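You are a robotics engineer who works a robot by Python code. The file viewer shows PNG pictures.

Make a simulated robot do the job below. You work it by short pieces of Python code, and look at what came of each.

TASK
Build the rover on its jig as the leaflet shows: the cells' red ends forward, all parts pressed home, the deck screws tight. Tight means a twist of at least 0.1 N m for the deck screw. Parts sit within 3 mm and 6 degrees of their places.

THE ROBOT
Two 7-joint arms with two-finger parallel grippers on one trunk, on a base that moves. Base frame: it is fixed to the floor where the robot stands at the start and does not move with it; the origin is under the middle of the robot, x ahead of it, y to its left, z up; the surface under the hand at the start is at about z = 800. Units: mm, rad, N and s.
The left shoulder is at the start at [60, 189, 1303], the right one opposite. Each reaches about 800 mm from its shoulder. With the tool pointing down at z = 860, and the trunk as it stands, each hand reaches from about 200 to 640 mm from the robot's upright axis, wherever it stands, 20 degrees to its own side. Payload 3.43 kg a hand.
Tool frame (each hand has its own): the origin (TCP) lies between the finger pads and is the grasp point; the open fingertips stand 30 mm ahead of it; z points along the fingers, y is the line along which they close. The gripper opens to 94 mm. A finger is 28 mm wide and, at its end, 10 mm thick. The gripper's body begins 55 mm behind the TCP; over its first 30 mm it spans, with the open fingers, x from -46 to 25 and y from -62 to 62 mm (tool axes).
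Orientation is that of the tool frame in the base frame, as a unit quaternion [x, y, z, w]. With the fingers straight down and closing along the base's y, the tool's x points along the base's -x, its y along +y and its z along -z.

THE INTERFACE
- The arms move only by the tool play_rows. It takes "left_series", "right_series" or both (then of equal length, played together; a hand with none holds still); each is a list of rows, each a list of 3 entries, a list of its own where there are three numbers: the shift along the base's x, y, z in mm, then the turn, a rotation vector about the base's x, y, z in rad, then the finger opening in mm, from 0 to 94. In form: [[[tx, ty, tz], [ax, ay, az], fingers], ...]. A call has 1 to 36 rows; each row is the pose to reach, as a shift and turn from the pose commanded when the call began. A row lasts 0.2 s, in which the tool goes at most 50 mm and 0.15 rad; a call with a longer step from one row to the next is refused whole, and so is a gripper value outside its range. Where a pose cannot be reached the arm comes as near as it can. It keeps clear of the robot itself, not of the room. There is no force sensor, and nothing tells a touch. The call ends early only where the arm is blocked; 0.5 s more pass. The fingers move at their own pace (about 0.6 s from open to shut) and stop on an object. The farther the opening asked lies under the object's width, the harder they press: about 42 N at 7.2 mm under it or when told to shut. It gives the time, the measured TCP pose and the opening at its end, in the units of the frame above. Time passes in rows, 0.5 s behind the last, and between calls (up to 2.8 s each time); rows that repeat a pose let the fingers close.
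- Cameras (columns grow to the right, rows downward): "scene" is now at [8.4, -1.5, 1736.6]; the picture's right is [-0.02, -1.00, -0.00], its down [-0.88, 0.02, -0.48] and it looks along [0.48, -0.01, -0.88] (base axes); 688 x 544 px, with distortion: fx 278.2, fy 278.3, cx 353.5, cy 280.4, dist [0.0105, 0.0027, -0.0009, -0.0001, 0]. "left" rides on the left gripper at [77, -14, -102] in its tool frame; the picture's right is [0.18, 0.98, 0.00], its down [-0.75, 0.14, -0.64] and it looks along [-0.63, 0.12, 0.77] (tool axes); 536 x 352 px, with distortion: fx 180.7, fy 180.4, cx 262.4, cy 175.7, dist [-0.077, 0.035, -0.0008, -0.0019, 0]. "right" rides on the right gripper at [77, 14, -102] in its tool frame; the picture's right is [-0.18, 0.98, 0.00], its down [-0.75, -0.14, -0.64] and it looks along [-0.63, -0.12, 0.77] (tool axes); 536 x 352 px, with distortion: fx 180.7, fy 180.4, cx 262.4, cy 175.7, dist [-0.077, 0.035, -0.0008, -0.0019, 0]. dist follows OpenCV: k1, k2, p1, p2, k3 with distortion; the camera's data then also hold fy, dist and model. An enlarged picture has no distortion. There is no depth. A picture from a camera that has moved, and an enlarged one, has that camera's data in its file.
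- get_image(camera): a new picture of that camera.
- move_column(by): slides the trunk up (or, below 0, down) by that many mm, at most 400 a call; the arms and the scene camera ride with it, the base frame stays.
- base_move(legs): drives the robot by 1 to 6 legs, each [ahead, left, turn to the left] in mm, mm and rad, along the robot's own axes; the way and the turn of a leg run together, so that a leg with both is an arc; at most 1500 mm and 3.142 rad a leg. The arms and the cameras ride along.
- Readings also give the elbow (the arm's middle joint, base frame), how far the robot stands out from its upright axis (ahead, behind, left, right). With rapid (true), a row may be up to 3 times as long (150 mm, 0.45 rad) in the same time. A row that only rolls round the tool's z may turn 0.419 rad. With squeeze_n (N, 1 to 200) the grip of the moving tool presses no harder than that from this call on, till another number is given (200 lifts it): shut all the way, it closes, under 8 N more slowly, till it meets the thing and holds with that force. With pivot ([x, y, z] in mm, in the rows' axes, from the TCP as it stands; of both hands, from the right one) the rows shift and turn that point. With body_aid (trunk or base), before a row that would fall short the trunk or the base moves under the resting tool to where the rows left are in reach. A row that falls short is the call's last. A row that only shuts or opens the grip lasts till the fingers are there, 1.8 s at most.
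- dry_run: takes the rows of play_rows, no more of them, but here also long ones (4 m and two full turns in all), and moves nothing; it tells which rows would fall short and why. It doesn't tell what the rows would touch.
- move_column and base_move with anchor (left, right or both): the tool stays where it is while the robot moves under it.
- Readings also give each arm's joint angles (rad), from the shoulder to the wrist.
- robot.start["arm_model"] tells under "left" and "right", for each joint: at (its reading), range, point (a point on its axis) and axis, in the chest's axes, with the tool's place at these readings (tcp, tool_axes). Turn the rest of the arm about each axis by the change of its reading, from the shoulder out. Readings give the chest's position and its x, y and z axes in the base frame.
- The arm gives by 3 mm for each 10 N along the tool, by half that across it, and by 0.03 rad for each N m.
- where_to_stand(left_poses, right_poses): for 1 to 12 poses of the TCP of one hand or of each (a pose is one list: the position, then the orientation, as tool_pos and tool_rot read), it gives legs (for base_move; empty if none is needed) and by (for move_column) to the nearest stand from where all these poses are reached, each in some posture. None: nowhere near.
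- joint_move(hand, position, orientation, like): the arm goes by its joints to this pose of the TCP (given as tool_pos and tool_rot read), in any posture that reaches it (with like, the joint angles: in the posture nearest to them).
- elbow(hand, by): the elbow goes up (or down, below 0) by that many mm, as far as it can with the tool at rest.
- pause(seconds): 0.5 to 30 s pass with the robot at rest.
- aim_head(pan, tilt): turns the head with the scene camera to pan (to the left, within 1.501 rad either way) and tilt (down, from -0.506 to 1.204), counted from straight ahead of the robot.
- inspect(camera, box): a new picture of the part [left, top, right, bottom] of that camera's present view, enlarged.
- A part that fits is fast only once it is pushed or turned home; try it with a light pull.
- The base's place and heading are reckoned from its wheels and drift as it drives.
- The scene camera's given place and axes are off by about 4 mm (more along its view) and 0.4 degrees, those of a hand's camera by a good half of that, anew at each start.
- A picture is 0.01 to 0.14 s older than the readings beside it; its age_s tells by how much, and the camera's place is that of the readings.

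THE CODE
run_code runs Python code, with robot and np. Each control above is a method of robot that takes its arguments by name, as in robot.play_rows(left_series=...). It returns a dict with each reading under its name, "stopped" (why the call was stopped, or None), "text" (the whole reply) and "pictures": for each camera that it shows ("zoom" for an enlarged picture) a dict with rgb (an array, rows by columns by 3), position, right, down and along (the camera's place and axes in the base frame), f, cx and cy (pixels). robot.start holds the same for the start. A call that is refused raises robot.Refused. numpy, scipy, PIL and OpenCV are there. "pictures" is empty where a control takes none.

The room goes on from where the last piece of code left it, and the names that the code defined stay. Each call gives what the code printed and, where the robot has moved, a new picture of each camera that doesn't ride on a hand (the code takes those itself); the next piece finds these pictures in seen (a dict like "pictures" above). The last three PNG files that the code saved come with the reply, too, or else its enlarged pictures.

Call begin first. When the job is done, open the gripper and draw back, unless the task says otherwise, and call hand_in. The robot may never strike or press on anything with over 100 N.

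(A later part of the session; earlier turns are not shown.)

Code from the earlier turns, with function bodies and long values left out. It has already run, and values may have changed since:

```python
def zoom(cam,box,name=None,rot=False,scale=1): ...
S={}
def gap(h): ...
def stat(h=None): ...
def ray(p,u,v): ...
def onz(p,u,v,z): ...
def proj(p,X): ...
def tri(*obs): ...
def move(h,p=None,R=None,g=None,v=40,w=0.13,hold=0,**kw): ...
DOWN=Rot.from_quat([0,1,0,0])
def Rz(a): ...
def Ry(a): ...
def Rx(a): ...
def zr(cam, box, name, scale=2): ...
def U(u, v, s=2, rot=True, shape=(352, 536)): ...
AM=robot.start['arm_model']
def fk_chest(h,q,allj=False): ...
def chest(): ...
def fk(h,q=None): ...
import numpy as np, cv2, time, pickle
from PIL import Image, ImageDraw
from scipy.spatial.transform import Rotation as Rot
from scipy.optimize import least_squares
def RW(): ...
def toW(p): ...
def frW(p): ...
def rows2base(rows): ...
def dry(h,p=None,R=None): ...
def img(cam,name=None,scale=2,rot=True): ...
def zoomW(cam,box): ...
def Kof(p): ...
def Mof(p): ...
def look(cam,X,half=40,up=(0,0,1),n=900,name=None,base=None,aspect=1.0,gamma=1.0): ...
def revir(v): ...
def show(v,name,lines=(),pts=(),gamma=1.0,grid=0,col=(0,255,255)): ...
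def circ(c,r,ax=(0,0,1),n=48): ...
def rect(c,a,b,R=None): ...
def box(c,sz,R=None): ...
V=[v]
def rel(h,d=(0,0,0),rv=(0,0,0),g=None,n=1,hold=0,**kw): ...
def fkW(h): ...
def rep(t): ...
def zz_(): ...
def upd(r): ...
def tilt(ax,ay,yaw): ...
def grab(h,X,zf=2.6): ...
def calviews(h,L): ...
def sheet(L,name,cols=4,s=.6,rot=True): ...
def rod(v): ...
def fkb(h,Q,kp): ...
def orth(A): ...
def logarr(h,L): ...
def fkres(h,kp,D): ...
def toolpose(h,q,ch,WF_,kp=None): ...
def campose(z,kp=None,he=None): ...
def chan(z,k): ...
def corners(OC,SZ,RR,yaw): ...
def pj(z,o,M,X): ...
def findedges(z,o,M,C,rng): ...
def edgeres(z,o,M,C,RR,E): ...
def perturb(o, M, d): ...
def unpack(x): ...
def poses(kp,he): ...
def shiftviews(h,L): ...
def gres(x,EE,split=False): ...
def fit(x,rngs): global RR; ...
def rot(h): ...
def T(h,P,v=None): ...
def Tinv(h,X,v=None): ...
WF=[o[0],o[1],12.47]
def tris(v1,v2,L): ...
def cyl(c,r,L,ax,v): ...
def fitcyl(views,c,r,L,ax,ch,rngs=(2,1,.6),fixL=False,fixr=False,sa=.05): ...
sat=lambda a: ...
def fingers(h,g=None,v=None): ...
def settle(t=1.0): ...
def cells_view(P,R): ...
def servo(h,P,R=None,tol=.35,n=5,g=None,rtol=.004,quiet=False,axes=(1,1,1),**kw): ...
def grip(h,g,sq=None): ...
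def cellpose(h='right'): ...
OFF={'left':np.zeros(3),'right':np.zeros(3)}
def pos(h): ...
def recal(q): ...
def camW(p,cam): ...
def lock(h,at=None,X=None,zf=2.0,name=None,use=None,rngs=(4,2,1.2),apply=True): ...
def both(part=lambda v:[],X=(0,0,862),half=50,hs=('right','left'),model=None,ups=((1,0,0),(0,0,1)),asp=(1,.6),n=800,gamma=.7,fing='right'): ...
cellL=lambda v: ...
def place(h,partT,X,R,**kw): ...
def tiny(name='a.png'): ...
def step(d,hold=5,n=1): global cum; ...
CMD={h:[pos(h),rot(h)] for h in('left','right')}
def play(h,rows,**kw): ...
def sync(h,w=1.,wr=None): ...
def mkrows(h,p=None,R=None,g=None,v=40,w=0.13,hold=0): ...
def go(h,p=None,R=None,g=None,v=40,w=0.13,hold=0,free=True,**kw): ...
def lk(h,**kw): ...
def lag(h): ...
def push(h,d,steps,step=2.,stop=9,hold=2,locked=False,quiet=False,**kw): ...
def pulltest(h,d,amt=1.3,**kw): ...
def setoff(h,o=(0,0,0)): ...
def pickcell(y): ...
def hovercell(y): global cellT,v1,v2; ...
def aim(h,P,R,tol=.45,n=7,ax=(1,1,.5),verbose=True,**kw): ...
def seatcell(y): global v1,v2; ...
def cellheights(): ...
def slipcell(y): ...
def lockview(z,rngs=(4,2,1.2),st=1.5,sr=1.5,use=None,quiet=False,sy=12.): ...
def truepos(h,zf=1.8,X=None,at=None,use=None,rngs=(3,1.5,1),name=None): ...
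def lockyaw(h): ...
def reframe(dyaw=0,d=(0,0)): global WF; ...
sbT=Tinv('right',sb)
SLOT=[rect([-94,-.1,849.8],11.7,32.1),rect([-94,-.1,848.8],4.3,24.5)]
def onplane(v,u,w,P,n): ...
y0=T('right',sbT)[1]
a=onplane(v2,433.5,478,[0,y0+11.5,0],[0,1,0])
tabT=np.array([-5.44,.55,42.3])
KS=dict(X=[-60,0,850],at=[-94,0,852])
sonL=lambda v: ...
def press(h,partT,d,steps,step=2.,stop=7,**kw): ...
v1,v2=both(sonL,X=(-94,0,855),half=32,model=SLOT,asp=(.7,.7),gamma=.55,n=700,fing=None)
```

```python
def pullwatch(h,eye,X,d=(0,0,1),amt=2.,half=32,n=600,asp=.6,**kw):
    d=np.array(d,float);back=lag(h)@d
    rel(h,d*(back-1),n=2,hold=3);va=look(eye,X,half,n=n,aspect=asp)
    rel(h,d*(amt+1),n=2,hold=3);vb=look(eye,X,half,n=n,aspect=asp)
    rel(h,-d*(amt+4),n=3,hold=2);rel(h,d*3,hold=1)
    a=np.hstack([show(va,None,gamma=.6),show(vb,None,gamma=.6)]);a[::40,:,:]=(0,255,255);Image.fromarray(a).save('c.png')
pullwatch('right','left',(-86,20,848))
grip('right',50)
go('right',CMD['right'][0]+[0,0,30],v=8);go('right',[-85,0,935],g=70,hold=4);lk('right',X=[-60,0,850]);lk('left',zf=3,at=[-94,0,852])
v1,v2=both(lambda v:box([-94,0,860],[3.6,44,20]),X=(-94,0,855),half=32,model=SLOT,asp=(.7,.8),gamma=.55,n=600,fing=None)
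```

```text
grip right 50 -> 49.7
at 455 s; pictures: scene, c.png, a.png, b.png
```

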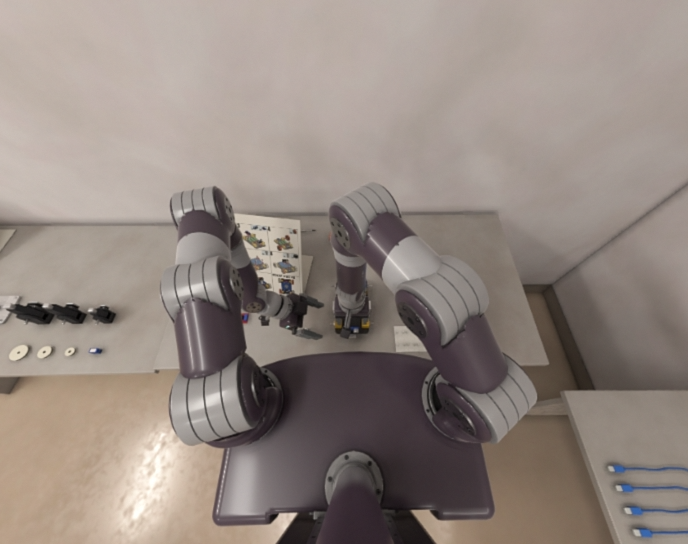

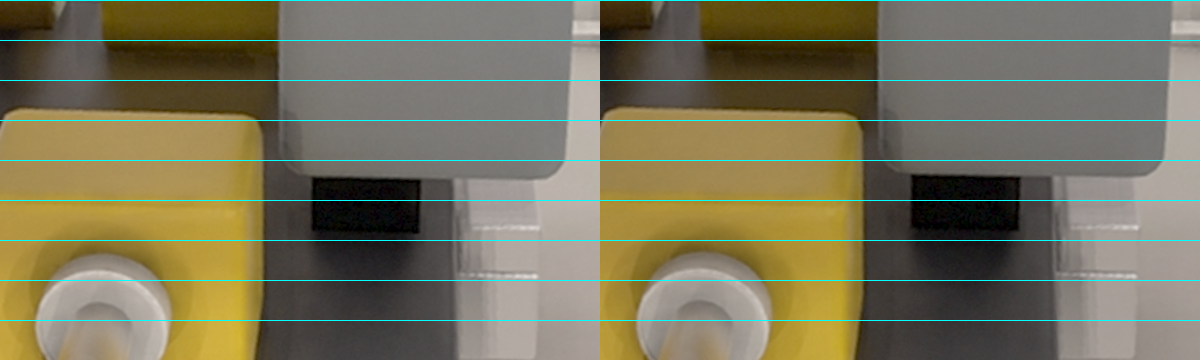

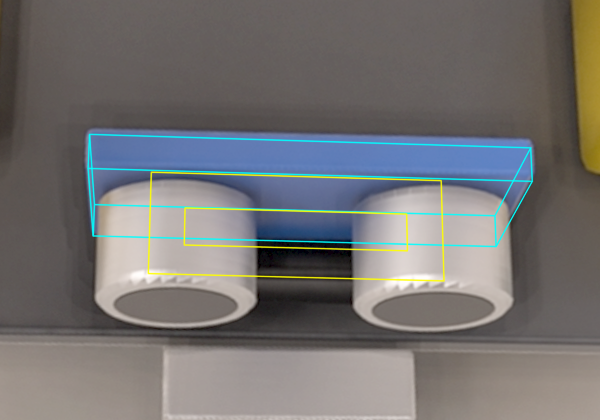

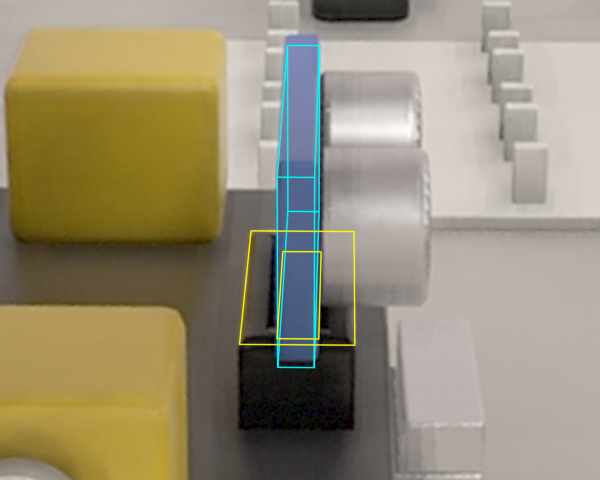

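```python
go('right',[-85,-20,990]);go('right',[-60,-200,1020],DOWN)
go('left',[-85,160,980],tilt(-20,0,-90));setoff('left')
go('left',[-60,330,1000],tilt(0,0,-30));go('left',[-10,390,930],DOWN,hold=6)
vd1=look('left',[-40,390,805],40,n=700,up=(1,0,0),name='a.png',gamma=.7)
go('left',[-40,385,920],tilt(0,0,-90),hold=6)
vd2=look('left',[-40,390,805],40,n=700,name='b.png',gamma=.7);stat('left')
go('left',[-20,300,1030],tilt(0,-12,0),hold=3)
v=look('left',[205,325,965],55,n=900,name='c.png');stat('left')
```

```text
STOPPED/SHORT None ["left hand out of reach, approached as far as the arm can: row 9 (row 9: the arm can't take that pose from this posture; short by 15.0 mm and 0.105 rad)"]
Traceback (most recent call last):
  File "code62", line 4, in <module>
    go('left',[-60,330,1000],tilt(0,0,-30));go('left',[-10,390,930],DOWN,hold=6)
    ~~^^^^^^^^^^^^^^^^^^^^^^^^^^^^^^^^^^^^^
  File "code44", line 19, in go
    if S['bad']: raise RuntimeError('move stopped')
                 ^^^^^^^^^^^^^^^^^^^^^^^^^^^^^^^^^^
RuntimeError: move stopped
at 462 s; pictures: scene
```

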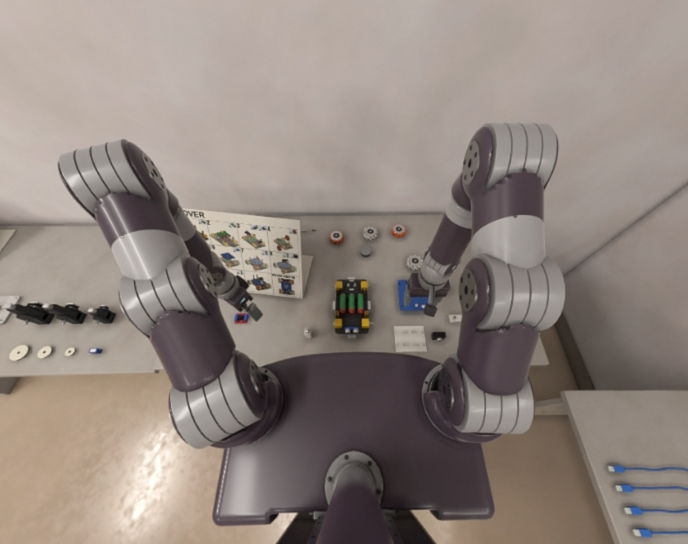

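```python
stat('left')
def ik(h,P,R,seed=None,ch=None,wt=(.3,.3,.3,.3,1,.3,.1),margin=.06,j6=None):
    ch=chest() if ch is None else ch;seed=np.array(S[h+'_joint angles'] if seed is None else seed,float)
    rg=np.array(AM[h]['range']);Rm=R.as_matrix();P=np.array(P,float)
    def f(q):
        p,M=toolpose(h,q,ch,WF);r=np.r_[p+OFF[h]-P,Rot.from_matrix(M@Rm.T).as_rotvec()*300,(q-seed)*wt]
        return r if j6 is None else np.r_[r,(q[5]-j6)*5]
    s=least_squares(f,np.clip(seed,rg[:,0]+margin+1e-3,rg[:,1]-margin-1e-3),bounds=(rg[:,0]+margin,rg[:,1]-margin))
    return s.x,np.linalg.norm(s.fun[:6])
NORM=np.array([0,.7,.5,1.5,0,.4,0])
def jm(h,P,R,seed=NORM,**kw):
    q,e=ik(h,P,R,seed,**kw);print('jm',q.round(2),round(e,2));assert e<2
    r=robot.joint_move(hand=h,position=frW(np.array(P,float)-OFF[h]).tolist(),orientation=(RW()*R).as_quat().tolist(),like=q.tolist());upd(r)
    if r['stopped']: print('STOPPED',r['stopped'])
    settle(1);CMD[h]=[pos(h),rot(h)];stat(h)
go('left',pos('left')+[0,0,50])
jm('left',[-60,330,1060],DOWN)
go('left',[-10,390,930],DOWN,hold=6)
vd1=look('left',[-40,390,805],40,n=700,up=(1,0,0),name='a.png',gamma=.7)
go('left',[-40,385,920],tilt(0,0,-90),hold=6)
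vd2=look('left',[-40,390,805],40,n=700,name='b.png',gamma=.7);stat('left')
go('left',[-20,300,1030],DOWN,hold=3)
v=look('left',[205,325,965],55,n=900,name='c.png');stat('left')
```

```text
left [-62.798 313.678 997.891] z [ 0.023 -0.026 -0.999] y [ 0.578  0.816 -0.008] gap 93.4 q [ 0.44   1.014 -0.201  2.327 -1.375 -0.035  0.307]
jm [ 0.46  0.38  0.59  1.88  0.    0.29 -0.47] 0.0
left [ -58.98   329.624 1058.492] z [-0.002  0.003 -1.   ] y [-0.     1.     0.003] gap 93.4 q [ 0.452  0.944 -0.48   2.466 -0.012  0.211 -0.452]
left [-39.796 386.006 919.393] z [-0.008  0.002 -1.   ] y [ 1.    -0.001 -0.008] gap 93.4 q [ 0.564  1.337 -0.311  2.025 -0.051  0.094 -2.098]
left [ -17.282  300.591 1029.977] z [-0.005  0.003 -1.   ] y [0.004 1.    0.003] gap 93.4 q [ 0.323  0.969 -0.286  2.246 -0.017  0.215 -0.323]
at 477 s; pictures: scene, a.png, b.png, c.png
```

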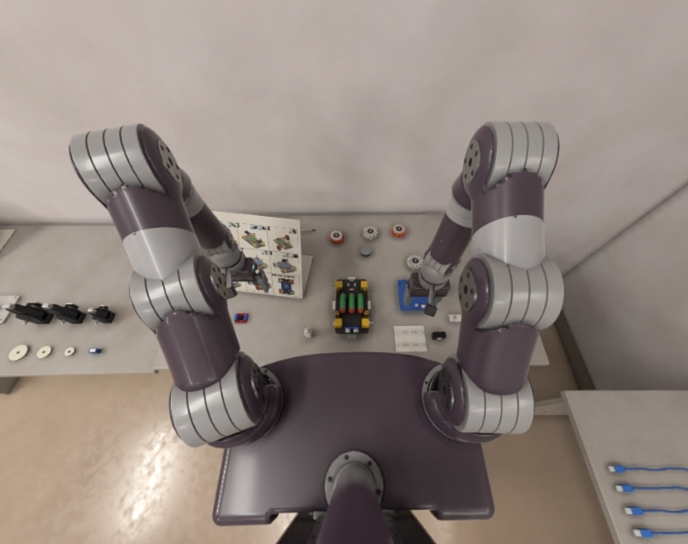

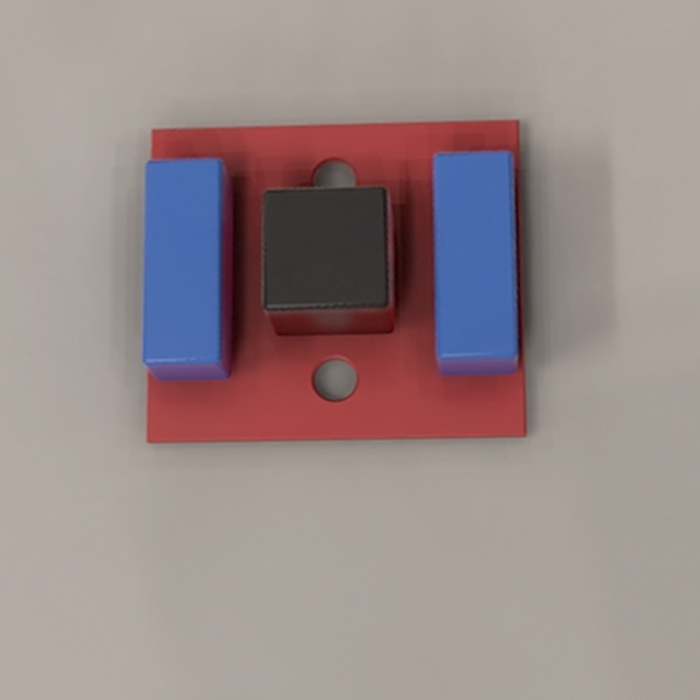

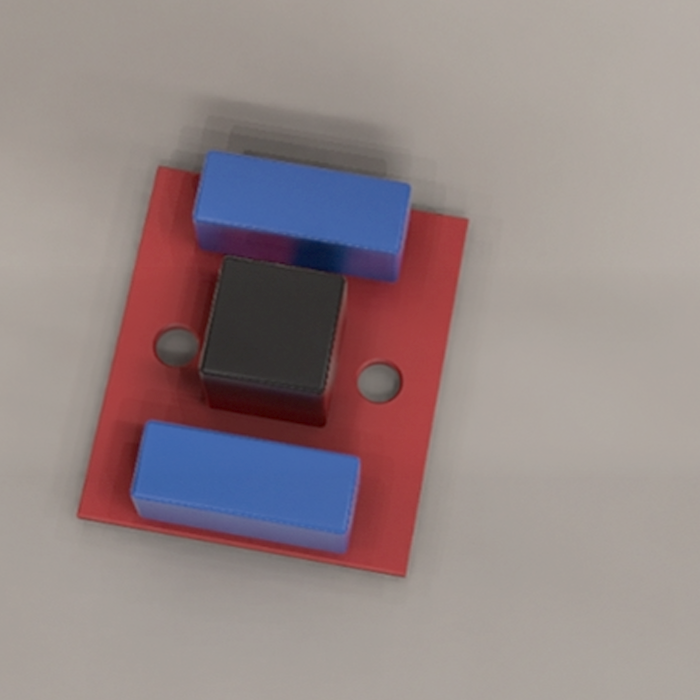

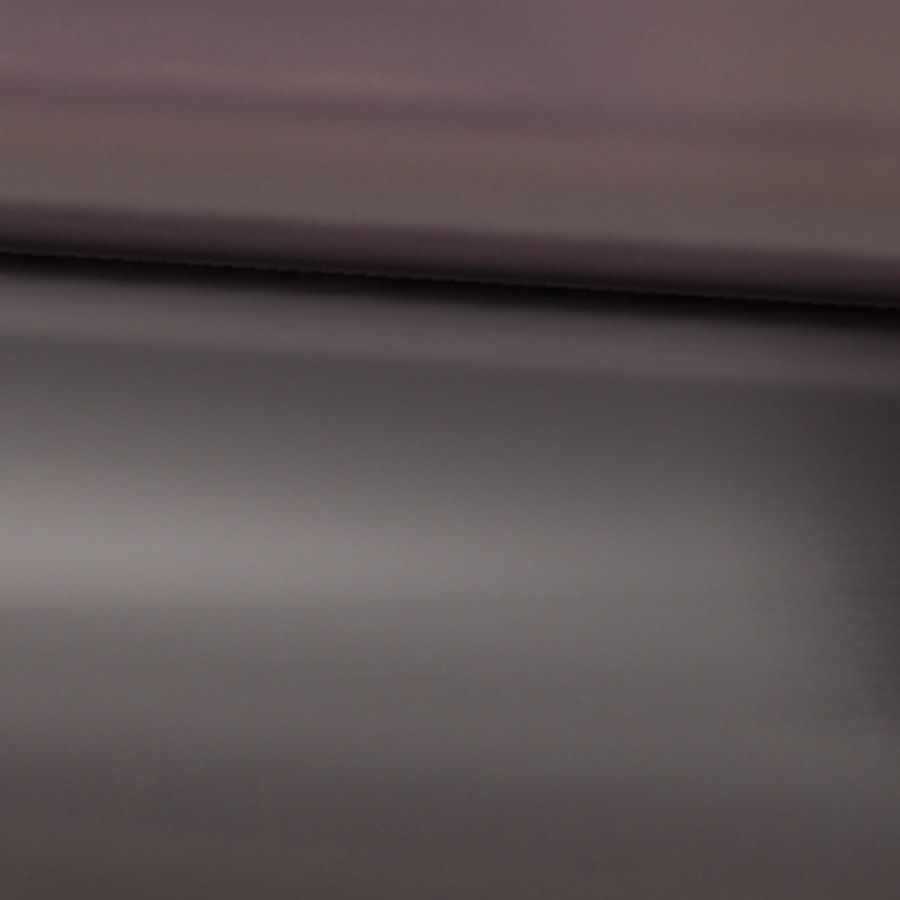

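```python
PB=tris(vd1,vd2,[((153,129),(78,516)),((519,120),(159,167)),((526,433),(468,218)),((147,441),(405,575))]);print('pcb',PB.mean(0))
HB=tris(vd1,vd2,[((335,180),(176,346)),((335,378),(380,382))]);print('holes',HB.mean(0))
BB=tris(vd1,vd2,[((147,160),(132,495)),((222,158),(147,421)),((222,364),(360,457)),((143,363),(352,533))]);print('blue',BB.mean(0))
CB=tris(vd1,vd2,[((264,188),(201,370)),((386,187),(222,256)),((388,307),(346,278)),((264,308),(330,392))]);print('chip',CB.mean(0))
for a,b in[(0,3),(1,2)]: d=PB[a]-PB[b];print(np.degrees(np.arctan2(d[1],d[0])),np.linalg.norm(d))
for a,b in[(0,1),(3,2)]: d=PB[a]-PB[b];print(np.degrees(np.arctan2(-d[0],d[1])),np.linalg.norm(d))
print(np.linalg.norm(onz(vd1,312,378,PB.mean(0)[2])-onz(vd1,358,378,PB.mean(0)[2])))
# pins and pads from the earlier sharp views
for uv in [(500,210),(518,210),(489,232),(527,232)]: print(onz(V[0],*uv,858.7 if uv[1]<220 else 847.7).round(1))
for uv in [(525,150),(591,151),(591,165),(523,289),(591,289),(591,303)]: print(onz(V[0],*uv,847.7).round(1))
tris(V[0],V[1],[((507,225),(184,551)),((607,229),(218,452))])
```

```text
[-12.81 413.92 802.38] 0.72
[-12.63 370.38 802.31] 0.62
[-50.06 370.26 802.7 ] 0.56
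[-50.33 413.81 802.24] 0.53
pcb [-31.457 392.092 802.408]
[-19.45 392.11 802.21] 0.58
[-43.4  392.1  802.46] 0.66
holes [-31.427 392.103 802.334]
[-19.86 412.79 812.35] 0.69
[-19.61 404.25 811.87] 0.63
[-43.36 403.93 811.57] 0.5
[-43.81 412.66 813.21] 0.87
blue [-31.659 408.406 812.252]
[-24.81 398.88 816.69] 0.69
[-24.45 385.32 815.78] 0.42
[-38.22 385.22 815.65] 0.58
[-38.77 398.79 817.13] 0.9
chip [-31.562 392.052 816.313]
0.16022440471514465 37.51780497469747
0.18490007854924906 37.43725611919129
0.238277225956307 43.542229554197895
0.3465888975696562 43.56094045130649
5.320742046536156
[ 74.3  13.9 858.7]
[ 74.4   9.7 858.7]
[ 74.2  16.3 847.7]
[ 74.4   7.2 847.7]
[ 96.    7.8 847.7]
[ 96.3  -8.3 847.7]
[ 92.6  -8.3 847.7]
[ 59.8   8.1 847.7]
[ 60.2  -8.1 847.7]
[ 56.7  -8.1 847.7]
[ 76.29  11.98 847.81] 0.21
[ 75.83 -12.01 848.49] 0.37
at 477 s; pictures: none, as the robot has not moved
```

```python
print(robot.elbow(hand='left',by=-25)['text'].split('\n')[4:6]);settle(.5);CMD['left']=[pos('left'),rot('left')];stat('left')
db=np.array([-31.45,392.1,802.4]);Rg=Rz(.22)*DOWN
go('left',db+[0,0,110],Rg,g=54);go('left',db+[0,0,58],Rg,hold=6)
def drvL(c,R): 
    return [rect(c,37.4,43.5,R)]+[circ(c+R.apply([s*12,0,0]),2.55,R.apply([0,0,1])) for s in(1,-1)]+[rect(c+R.apply([0,s*16.4,10]),23.8,8.6,R) for s in(1,-1)]+[rect(c+R.apply([0,0,14]),13.8,13.6,R)]
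v=look('left',db,40,n=700,up=(1,0,0));show(v,'a.png',drvL(db,Rz(.22))+[(l-[0,0,25],(255,0,255)) for l in fingers('left')],gamma=.7);stat('left');print(lag('left'))
```

```text
['left_joint angles: [0.323, 1.033, -0.48, 2.342, -0.014, 0.246, -0.328]', 'left_elbow: [322.1, 209.1, 1491.8]']
left [ -16.336  301.6   1032.299] z [-0.002  0.004 -1.   ] y [0.006 1.    0.004] gap 93.4 q [ 0.323  1.033 -0.48   2.342 -0.014  0.246 -0.328]
left [-33.255 392.368 861.801] z [-0.    -0.003 -1.   ] y [-0.01   1.    -0.003] gap 53.7 q [ 0.571  1.518 -0.36   1.902  0.038  0.082 -0.611]
[-0.541  0.081  0.42 ]
at 482 s; pictures: scene, a.png
```

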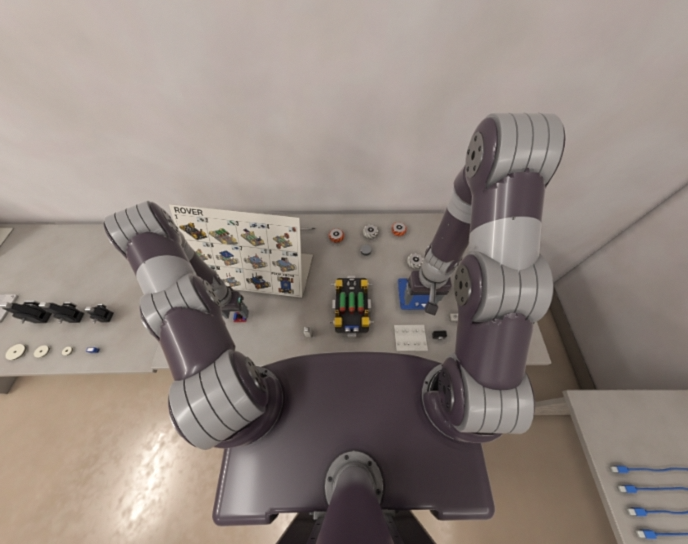

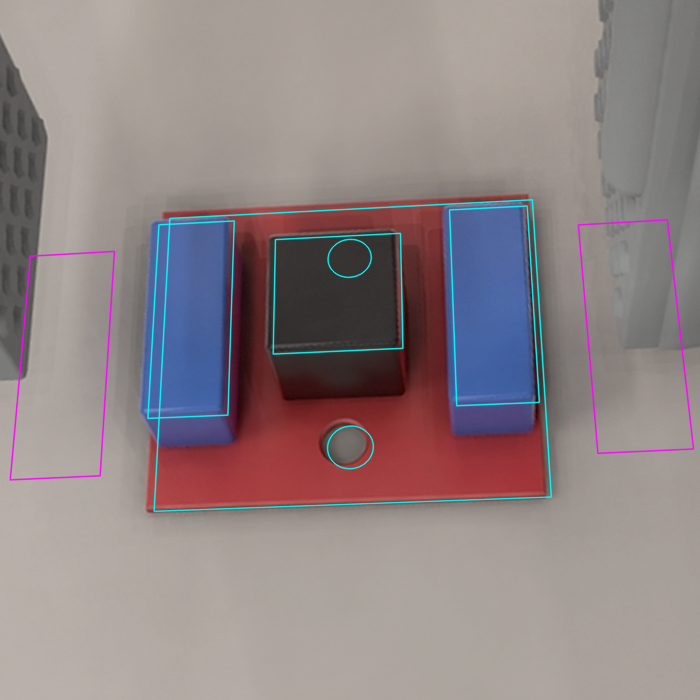

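```python
db=db+[.5,.7,0];sync('left',.5)
go('left',db+[0,0,32.5],Rg,v=6,hold=3);print(lag('left'))
grip('left',0,200);settle(.5);drvT=Tinv('left',db);print(drvT,lag('left'))
go('left',CMD['left'][0]+[0,0,20],v=6,hold=2)
v=look('left',T('left',drvT),35,n=600,up=(1,0,0));show(v,'c.png',drvL(T('left',drvT),rot('left')*DOWN.inv()),gamma=.7)
go('left',[-35,385,950]);go('left',[-30,60,970],tilt(0,0,-45));RD=tilt(0,0,-90)
go('left',[76,0,960],RD);stat('left')
OBS_R=([76,-150,905],tilt(42,0,90))
go('right',[40,-230,1000],tilt(0,0,90),g=94);print(dry('right',*OBS_R))
```

```text
[-0.352 -0.467 -0.207]
grip left 0 -> 40.9
[-0.899  1.808 31.213] [-0.876 -1.789 -1.285]
left [ 73.677  -0.56  955.914] z [-0.003  0.001 -1.   ] y [ 1.     0.001 -0.003] gap 40.9 q [-0.429  1.319 -0.312  1.669 -0.002  0.466 -1.152]
every row is in reach
at 496 s; pictures: scene, c.png
```

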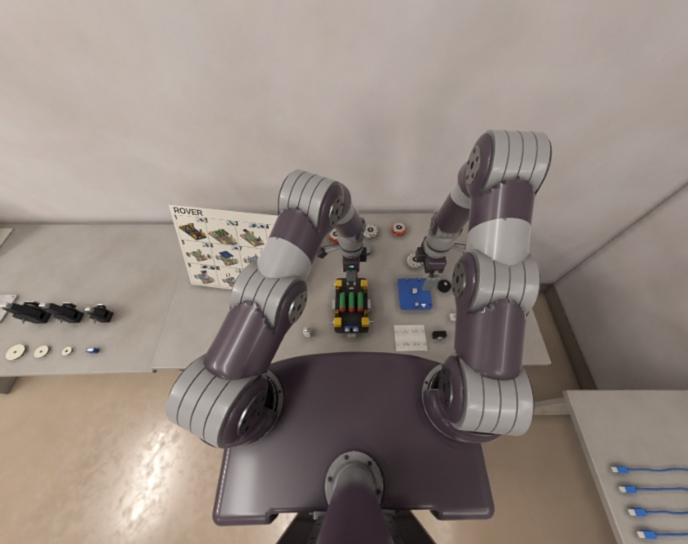

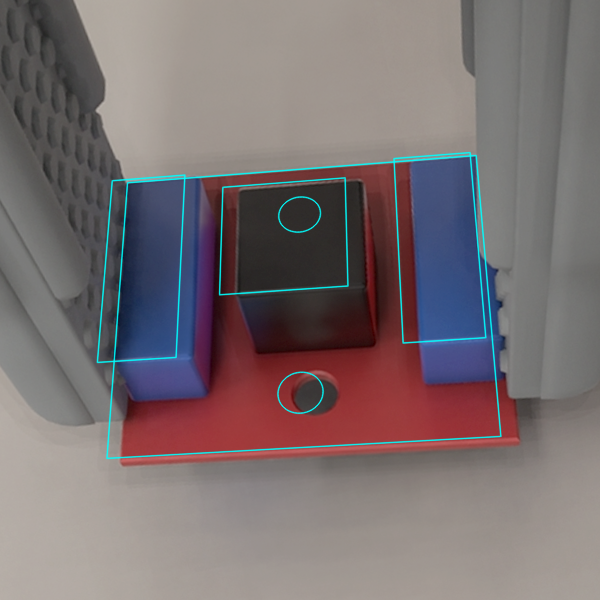

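```python
drvT[1]=.1
go('right',[76,-170,940],OBS_R[1],hold=4);stat('right')
go('left',np.array([76,0,874])-RD.apply(drvT),RD,v=15,hold=6)
KD=dict(X=[50,0,855],at=[76,0,855])
lk('left',name='c.png',**KD);lk('right',zf=3,**KD);print(OFF,lockyaw('left'),lockyaw('right'));sync('left',.8)
PINS=[l for s in(1,-1) for l in(circ([76.05,s*12,858.7],2),circ([76.05,s*12,847.9],4.5))]+[rect([76.3+s*18.2,0,847.7],3.6,16) for s in(1,-1)]
dL=lambda v:drvL(T('left',drvT),rot('left')*DOWN.inv())
v1,v2=both(dL,X=(76,0,866),half=36,model=PINS,hs=('left','right'),ups=((0,0,1),(0,0,1)),asp=(.9,.8),n=800,fing=None)
```

```text
right [  77.325 -169.912  942.772] z [-0.005  0.67  -0.742] y [-1.    -0.008 -0.001] gap 93.4 q [ 0.281  1.414 -0.204  1.621  1.019  0.86  -2.747]
{'left': array([ 0.652,  0.355, -1.254]), 'right': array([ 0.703,  1.328, -2.09 ])} [ 1.336  0.335 -3.171] [ 0.279  0.176 -3.874]
at 500 s; pictures: scene, c.png, a.png, b.png
```

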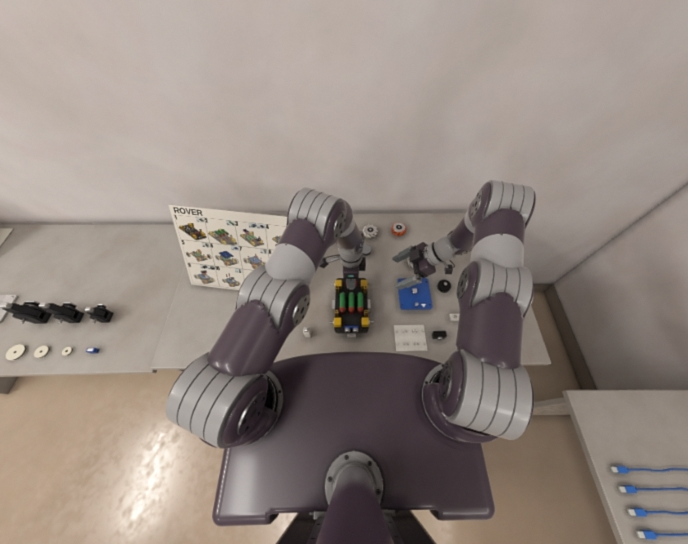

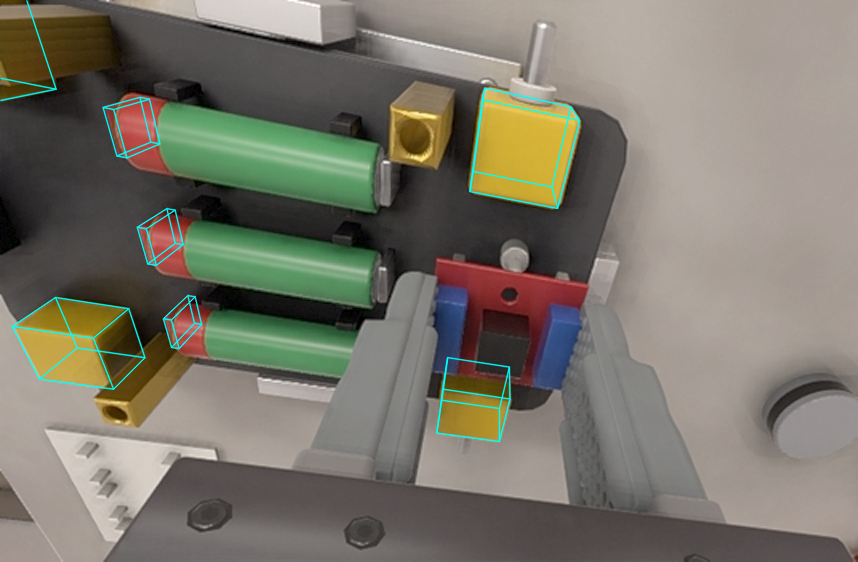

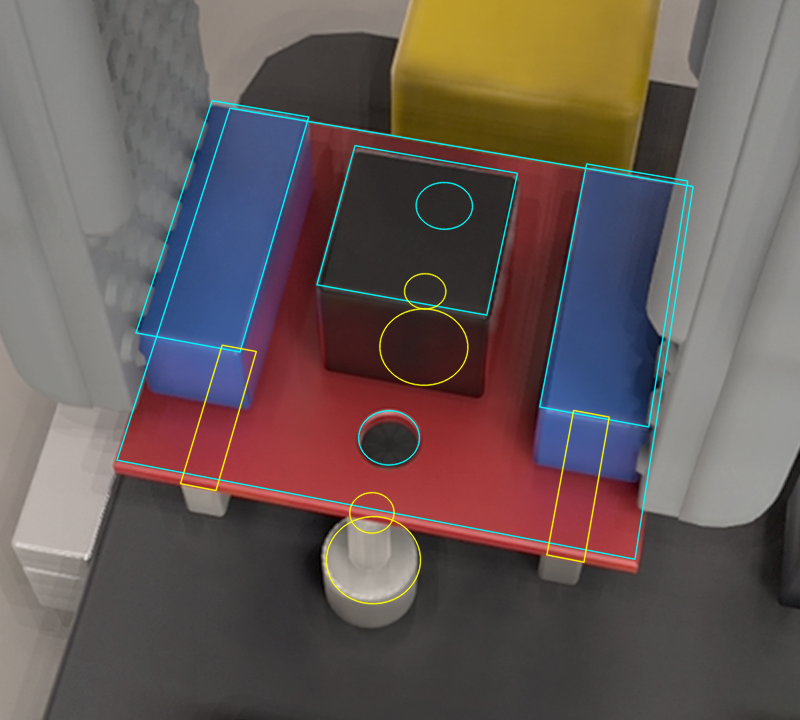

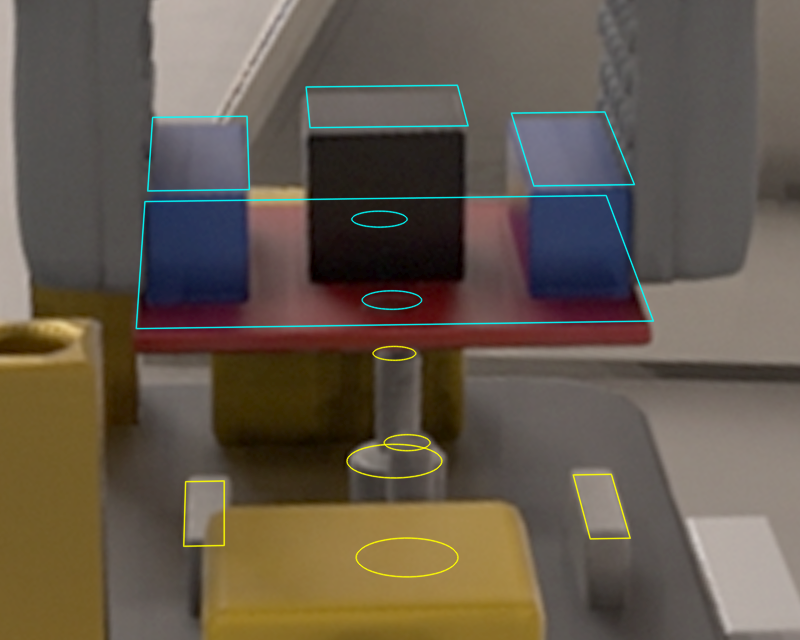

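```python
reframe(3.5)
drvT=drvT+[-.35,0,.6]
e=aim('left',np.array([76.3,0,865])-RD.apply(drvT),RD,tol=.4,**KD)
assert e<.7
press('left',drvT,[0,0,-1],12,2,stop=7,**KD)
lk('right',zf=3,**KD)
v1,v2=both(dL,X=(76,0,855),half=36,model=PINS,hs=('left','right'),ups=((0,0,1),(0,0,1)),asp=(.9,.7),n=700,fing=None)
```

```text
aim left [[-0.4, -0.4, -1.0], [0.6, -0.3, 0.0], [0.8, 1.1, -0.1], [-0.2, 0.2, 0.0], [-0.1, 0.2, -0.2], [-0.1, 0.2, -0.1], [0.0, -0.2, -0.1]] [-0.7  1.8  5.3] OFF [ 0.8  0.9 -1.2]
press 0 part [ 76.4  -0.1 863.1] lag [ 0.2 -0.   0.1] gap 40.9
press 1 part [ 76.5  -1.  861.1] lag [ 0.2 -0.9  0.2] gap 40.9
press 2 part [ 76.5  -0.9 859.5] lag [ 0.3 -0.8  0.5] gap 40.9
press 3 part [ 76.5  -0.8 857.4] lag [ 0.2 -0.6  0.5] gap 40.9
press 4 part [ 76.1  -0.7 854.7] lag [-0.1 -0.7 -0.2] gap 40.9
press 5 part [ 76.2  -0.4 852.8] lag [-0.1 -0.3 -0.1] gap 40.9
press 6 part [ 76.1  -0.4 849.8] lag [-0.1 -0.3 -1.1] gap 40.9
press 7 part [ 76.4  -1.  849.8] lag [ 0.1 -0.9  0.9] gap 40.9
press 8 part [ 76.4  -1.  849.8] lag [ 0.1 -0.9  2.8] gap 40.9
press 9 part [ 76.4  -1.1 849.8] lag [ 0.1 -1.   4.9] gap 40.9
press 10 part [ 76.4  -1.  849.8] lag [ 0.1 -0.9  6.8] gap 40.9
press 11 part [ 76.4  -1.1 849.8] lag [ 0.2 -1.   8.9] gap 40.9
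at 517 s; pictures: scene, a.png, b.png
```

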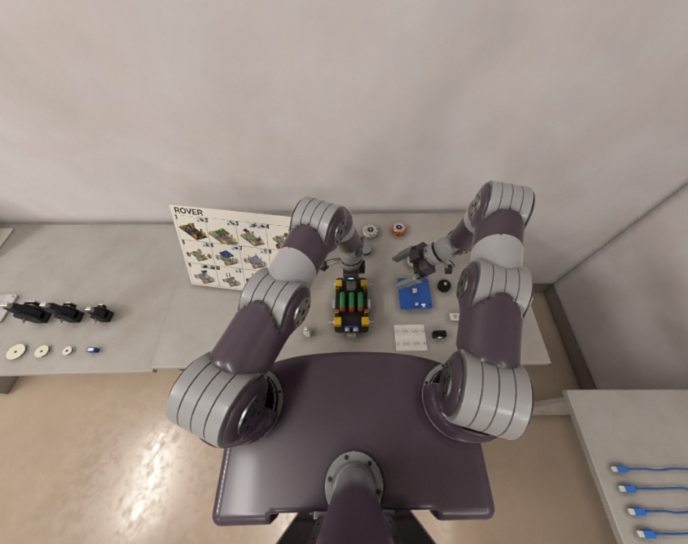

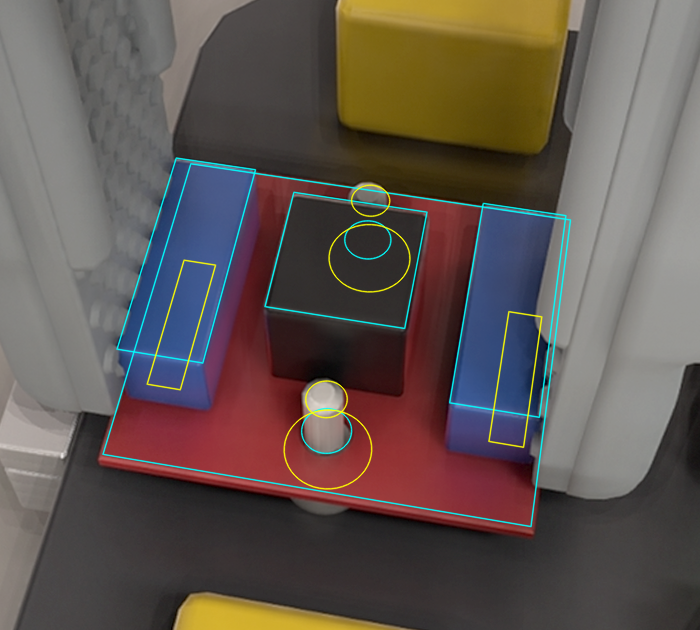

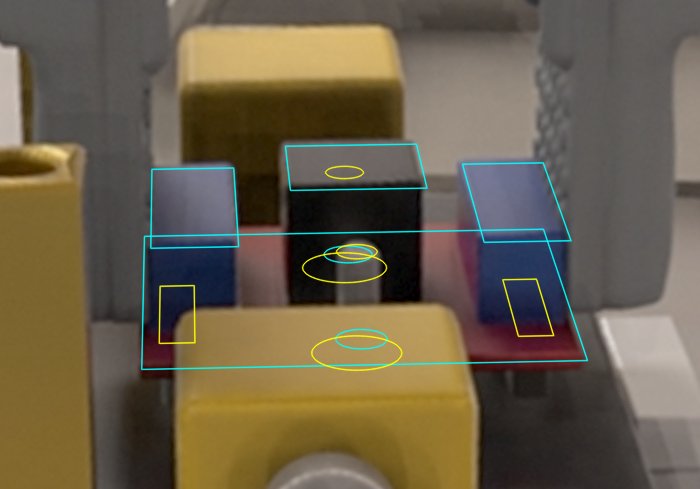

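```python
def pullwatch(h,eye,X,d=(0,0,1),amt=2.,half=32,n=600,asp=.6,**kw):
    d=np.array(d,float);back=lag(h)@d
    rel(h,d*(back-1),n=2,hold=3);va=look(eye,X,half,n=n,aspect=asp);p0=pos(h);t0=truepos(h,**kw)
    rel(h,d*(amt+1),n=2,hold=3);vb=look(eye,X,half,n=n,aspect=asp);p1=pos(h);t1=truepos(h,**kw)
    print('pull: hand moved',((p1-p0)@d).round(2),'relative to chassis',((t1-t0)@d).round(2))
    rel(h,-d*(amt+6),n=3,hold=2);rel(h,d*5,hold=1)
    a=np.hstack([show(va,None,gamma=.6),show(vb,None,gamma=.6)]);a[::40,:,:]=(0,255,255);Image.fromarray(a).save('c.png')
pullwatch('left','right',(76,0,850),amt=2.5,**KD)
```

```text
Traceback (most recent call last):
  File "code69", line 9, in <module>
    pullwatch('left','right',(76,0,850),amt=2.5,**KD)
    ~~~~~~~~~^^^^^^^^^^^^^^^^^^^^^^^^^^^^^^^^^^^^^^^^
TypeError: pullwatch() got multiple values for argument 'X'
at 517 s; pictures: none, as the robot has not moved
```

```python
def pullwatch(h,eye,Xv,d=(0,0,1),amt=2.,half=32,n=600,asp=.6,**kw):
    d=np.array(d,float);back=lag(h)@d
    rel(h,d*(back-1),n=2,hold=3);va=look(eye,Xv,half,n=n,aspect=asp);p0=pos(h);t0=truepos(h,**kw)
    rel(h,d*(amt+1),n=2,hold=3);vb=look(eye,Xv,half,n=n,aspect=asp);p1=pos(h);t1=truepos(h,**kw)
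    print('pull: hand moved',((p1-p0)@d).round(2),'relative to chassis',((t1-t0)@d).round(2))
    rel(h,-d*(amt+6),n=3,hold=2);rel(h,d*5,hold=1)
    a=np.hstack([show(va,None,gamma=.6),show(vb,None,gamma=.6)]);a[::40,:,:]=(0,255,255);Image.fromarray(a).save('c.png')
pullwatch('left','right',(76,0,850),amt=2.5,**KD)
```

```text
pull: hand moved 1.92 relative to chassis 2.82
at 520 s; pictures: scene, c.png
```

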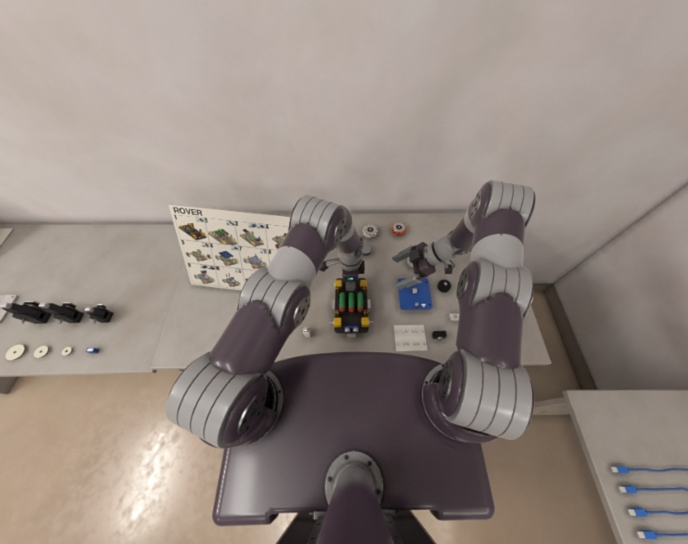

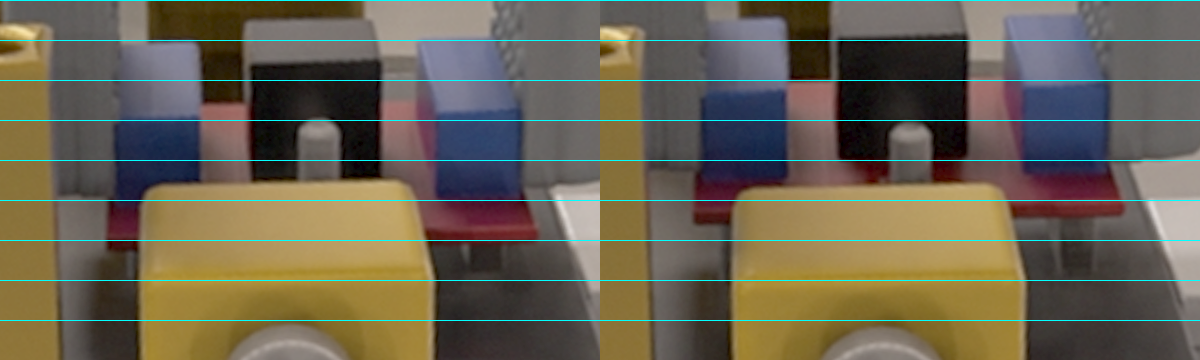

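```python
rel('left',(0,0,4),n=2,hold=3);lk('left',**KD);sync('left',.8)
e=aim('left',np.array([76.3,0,853])-RD.apply(drvT),RD,tol=.3,n=4,**KD)
press('left',drvT,[0,0,-1],14,1.5,stop=12,**KD)
v=look('left',[76,12,850],14,n=600,name='a.png',gamma=.7)
pullwatch('left','right',(76,0,850),amt=1.5,**KD)
```

```text
aim left [[-0.1, -0.7, 0.4], [-0.4, -0.2, -0.2], [-0.3, -0.3, -0.3], [0.0, -0.2, -0.2]] [0.9 3.3 4.4] OFF [ 0.2  0.  -1.5]
press 0 part [ 76.3  -0.2 851.7] lag [ 0.1 -0.2  0.3] gap 40.9
press 1 part [ 76.3  -0.2 849.9] lag [ 0.1 -0.1 -0.1] gap 40.9
press 2 part [ 76.4  -0.2 849.8] lag [ 0.2 -0.1  1.4] gap 40.9
press 3 part [ 76.4  -0.3 849.8] lag [ 0.1 -0.1  2.9] gap 40.9
press 4 part [ 76.4  -0.2 849.8] lag [ 0.2 -0.1  4.4] gap 40.9
press 5 part [ 76.5  -0.3 849.7] lag [ 0.3 -0.1  5.8] gap 40.9
press 6 part [ 76.5  -0.3 849.9] lag [ 0.3 -0.2  7.5] gap 40.9
press 7 part [ 76.6  -0.4 849.8] lag [ 0.3 -0.3  8.9] gap 40.9
press 8 part [ 76.6  -0.5 849.4] lag [ 0.5 -0.4 10. ] gap 40.9
press 9 part [ 76.7  -0.5 849.5] lag [ 0.5 -0.3 11.6] gap 40.9
press 10 part [ 76.6  -0.5 849.5] lag [ 0.5 -0.3 13.1] gap 40.9
pull: hand moved 1.82 relative to chassis 1.62
at 537 s; pictures: scene, a.png, c.png
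```

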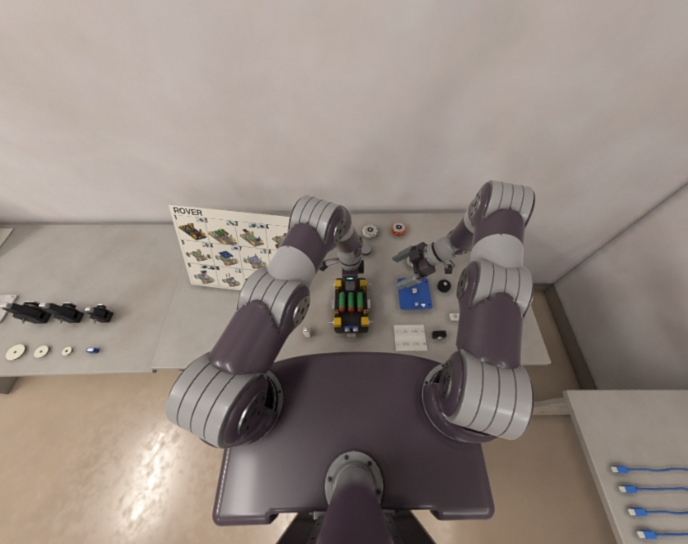

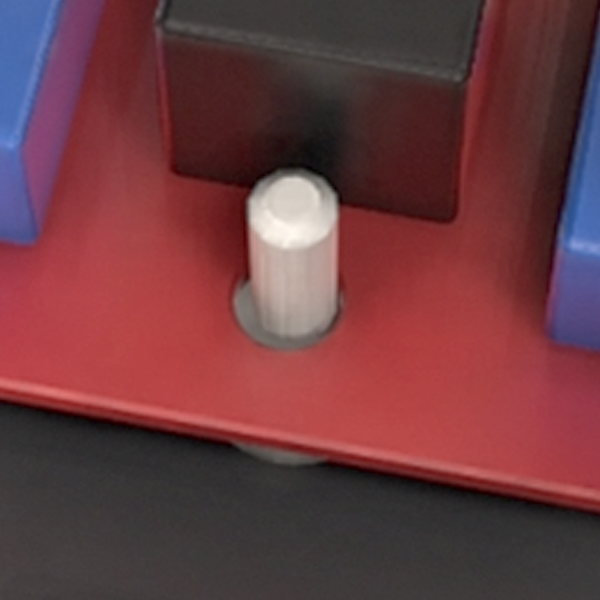

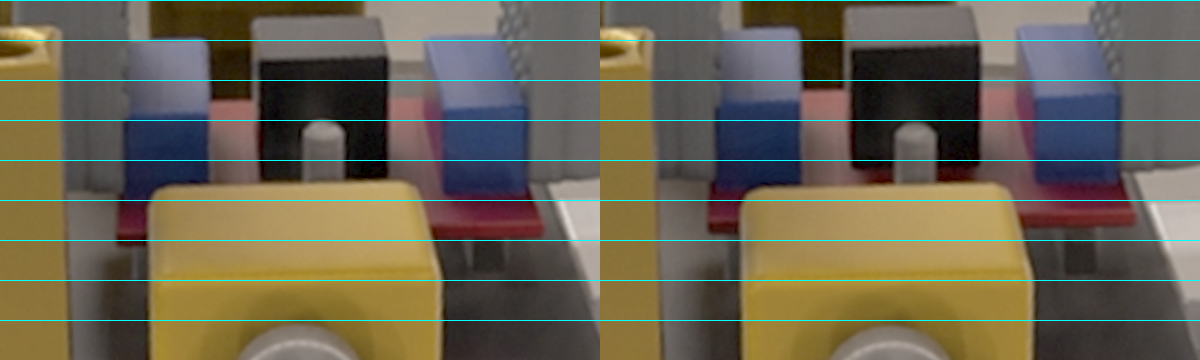

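```python
go('right',[76,-200,965],OBS_R[1])
rel('left',(0,0,4),n=2,hold=2);go('left',CMD['left'][0]+[0,0,15],v=5);go('left',[76,0,950])
go('left',[76,0,950],DOWN,w=.14);RD2=tilt(0,0,90);go('left',[76,0,950],RD2,w=.14,hold=3);stat('left')
go('left',np.array([76,0,874])-RD2.apply(drvT),RD2,v=15,hold=6)
lk('left',**KD);lk('right',zf=3,**KD);print(OFF,lockyaw('left'),lockyaw('right'));sync('left',.8)
v1,v2=both(dL,X=(76,0,866),half=36,model=PINS,hs=('left','right'),ups=((0,0,1),(0,0,1)),asp=(.9,.8),n=700,fing=None)
```

```text
left [ 75.777  -0.132 951.025] z [-0.004  0.007 -1.   ] y [-1.     0.006  0.004] gap 40.9 q [-0.424  1.248 -0.133  1.559 -0.01   0.471  1.988]
{'left': array([-1.299, -0.685, -1.964]), 'right': array([-1.978, -2.932, -2.273])} [-0.533  0.4   -9.636] [ -0.486   1.161 -10.528]
at 549 s; pictures: scene, a.png, b.png
```

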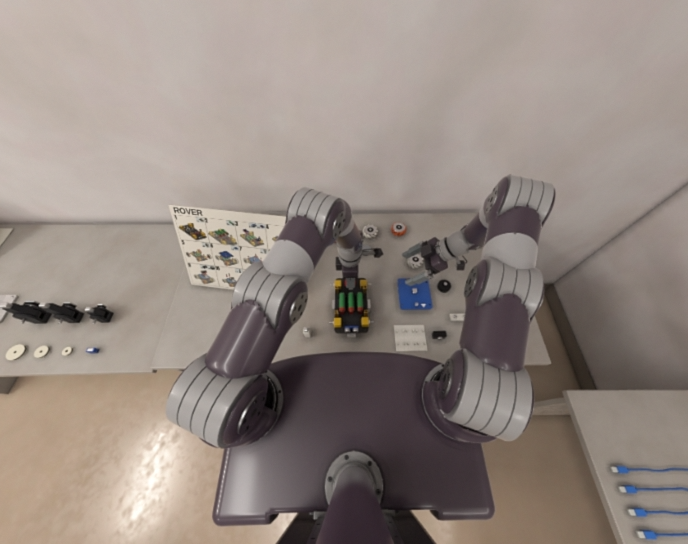

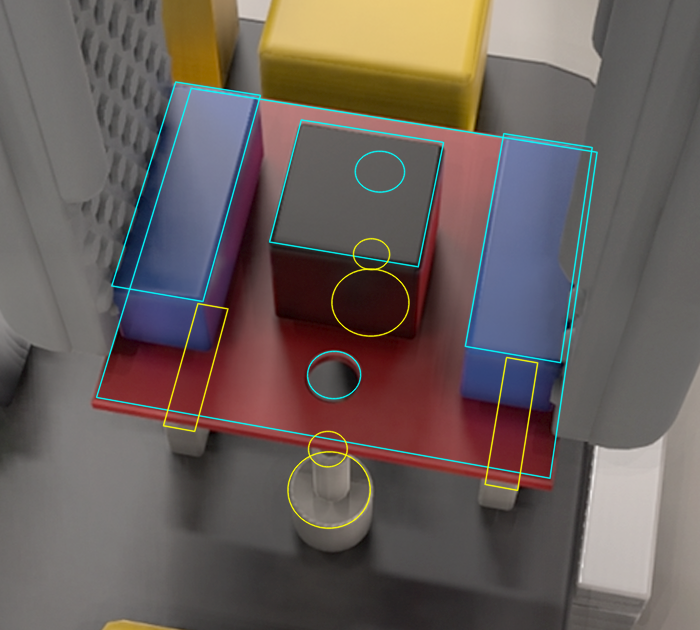

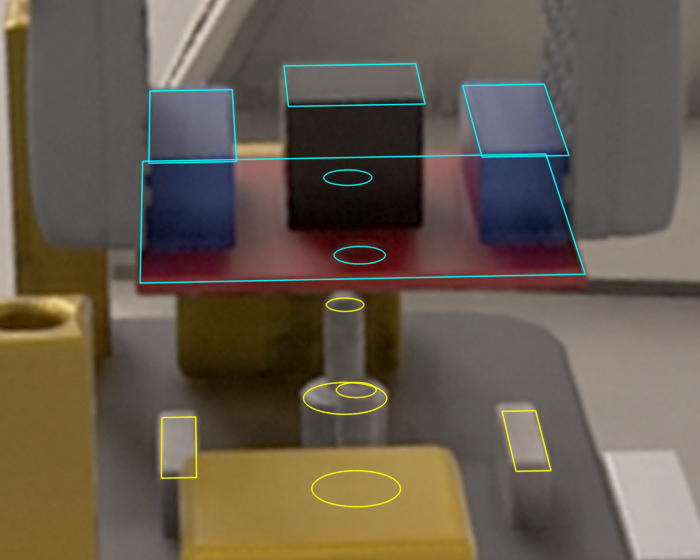

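```python
reframe(10);lk('left',**KD);sync('left',.8);print(lockyaw('left'))
e=aim('left',np.array([76.2,0,865])-RD2.apply(drvT),RD2,tol=.4,**KD)
assert e<.7
press('left',drvT,[0,0,-1],13,2,stop=8,**KD)
pullwatch('left','right',(76,0,850),amt=1.8,**KD)
```

```text
[-0.317  0.382  0.192]
aim left [[0.2, -0.0, -0.3]] [ 1.3 -0.2  1.4] OFF [-0.9 -0.5 -2. ]
press 0 part [ 76.5  -0.4 863.1] lag [ 0.1 -0.4  0.4] gap 40.9
press 1 part [ 75.5  -0.3 862.2] lag [-1.  -0.3  1.5] gap 40.9
press 2 part [ 76.6  -0.6 859.9] lag [ 0.2 -0.7  1.1] gap 40.9
press 3 part [ 75.6   0.1 857.8] lag [-0.8 -0.   1. ] gap 40.9
press 4 part [ 75.6   0.1 855.5] lag [-0.9  0.1  0.7] gap 40.9
press 5 part [ 76.1   0.2 853.2] lag [-0.4  0.2  0.4] gap 40.9
press 6 part [ 75.7   0.2 851.9] lag [-0.7  0.1  1.1] gap 40.9
press 7 part [ 76.2   0.2 849.5] lag [-0.3  0.2  0.8] gap 40.9
press 8 part [ 76.2   0.1 849.5] lag [-0.2  0.1  2.8] gap 40.9
press 9 part [ 76.2   0.3 849.4] lag [-0.2  0.2  4.6] gap 40.9
press 10 part [ 76.2   0.2 849.3] lag [-0.2  0.2  6.5] gap 40.9
press 11 part [ 76.2   0.3 849.3] lag [-0.2  0.2  8.5] gap 40.9
pull: hand moved 2.07 relative to chassis 1.98
at 562 s; pictures: scene, c.png
```

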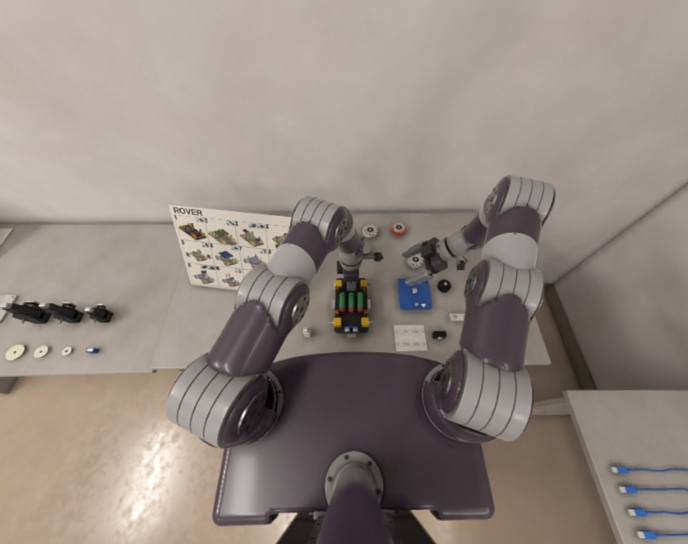

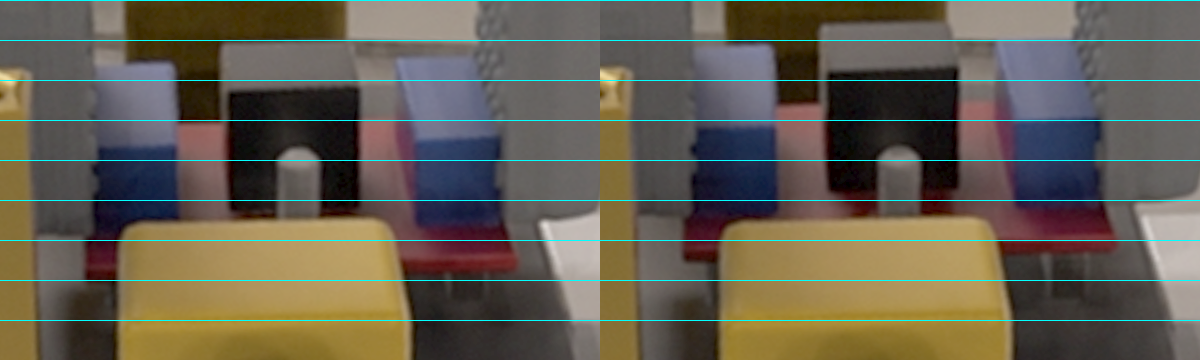

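```python
rel('left',(0,0,-6),n=3,hold=3);rel('left',(0,0,6),n=2,hold=2);print(lag('left'))
grip('left',48)
go('left',CMD['left'][0]+[0,0,25],v=8);go('left',[76,0,935],g=70,hold=4);lk('left',**KD);lk('right',zf=3,**KD)
v1,v2=both(lambda v:drvL(np.array([76.2,0,849.7]),Rz(90)),X=(76,0,855),half=36,model=PINS,hs=('left','right'),ups=((0,0,1),(0,0,1)),asp=(.9,.7),n=600,fing=None)
```

```text
[ 0.324  0.242 -0.284]
grip left 48 -> 47.6
at 568 s; pictures: scene, a.png, b.png
```

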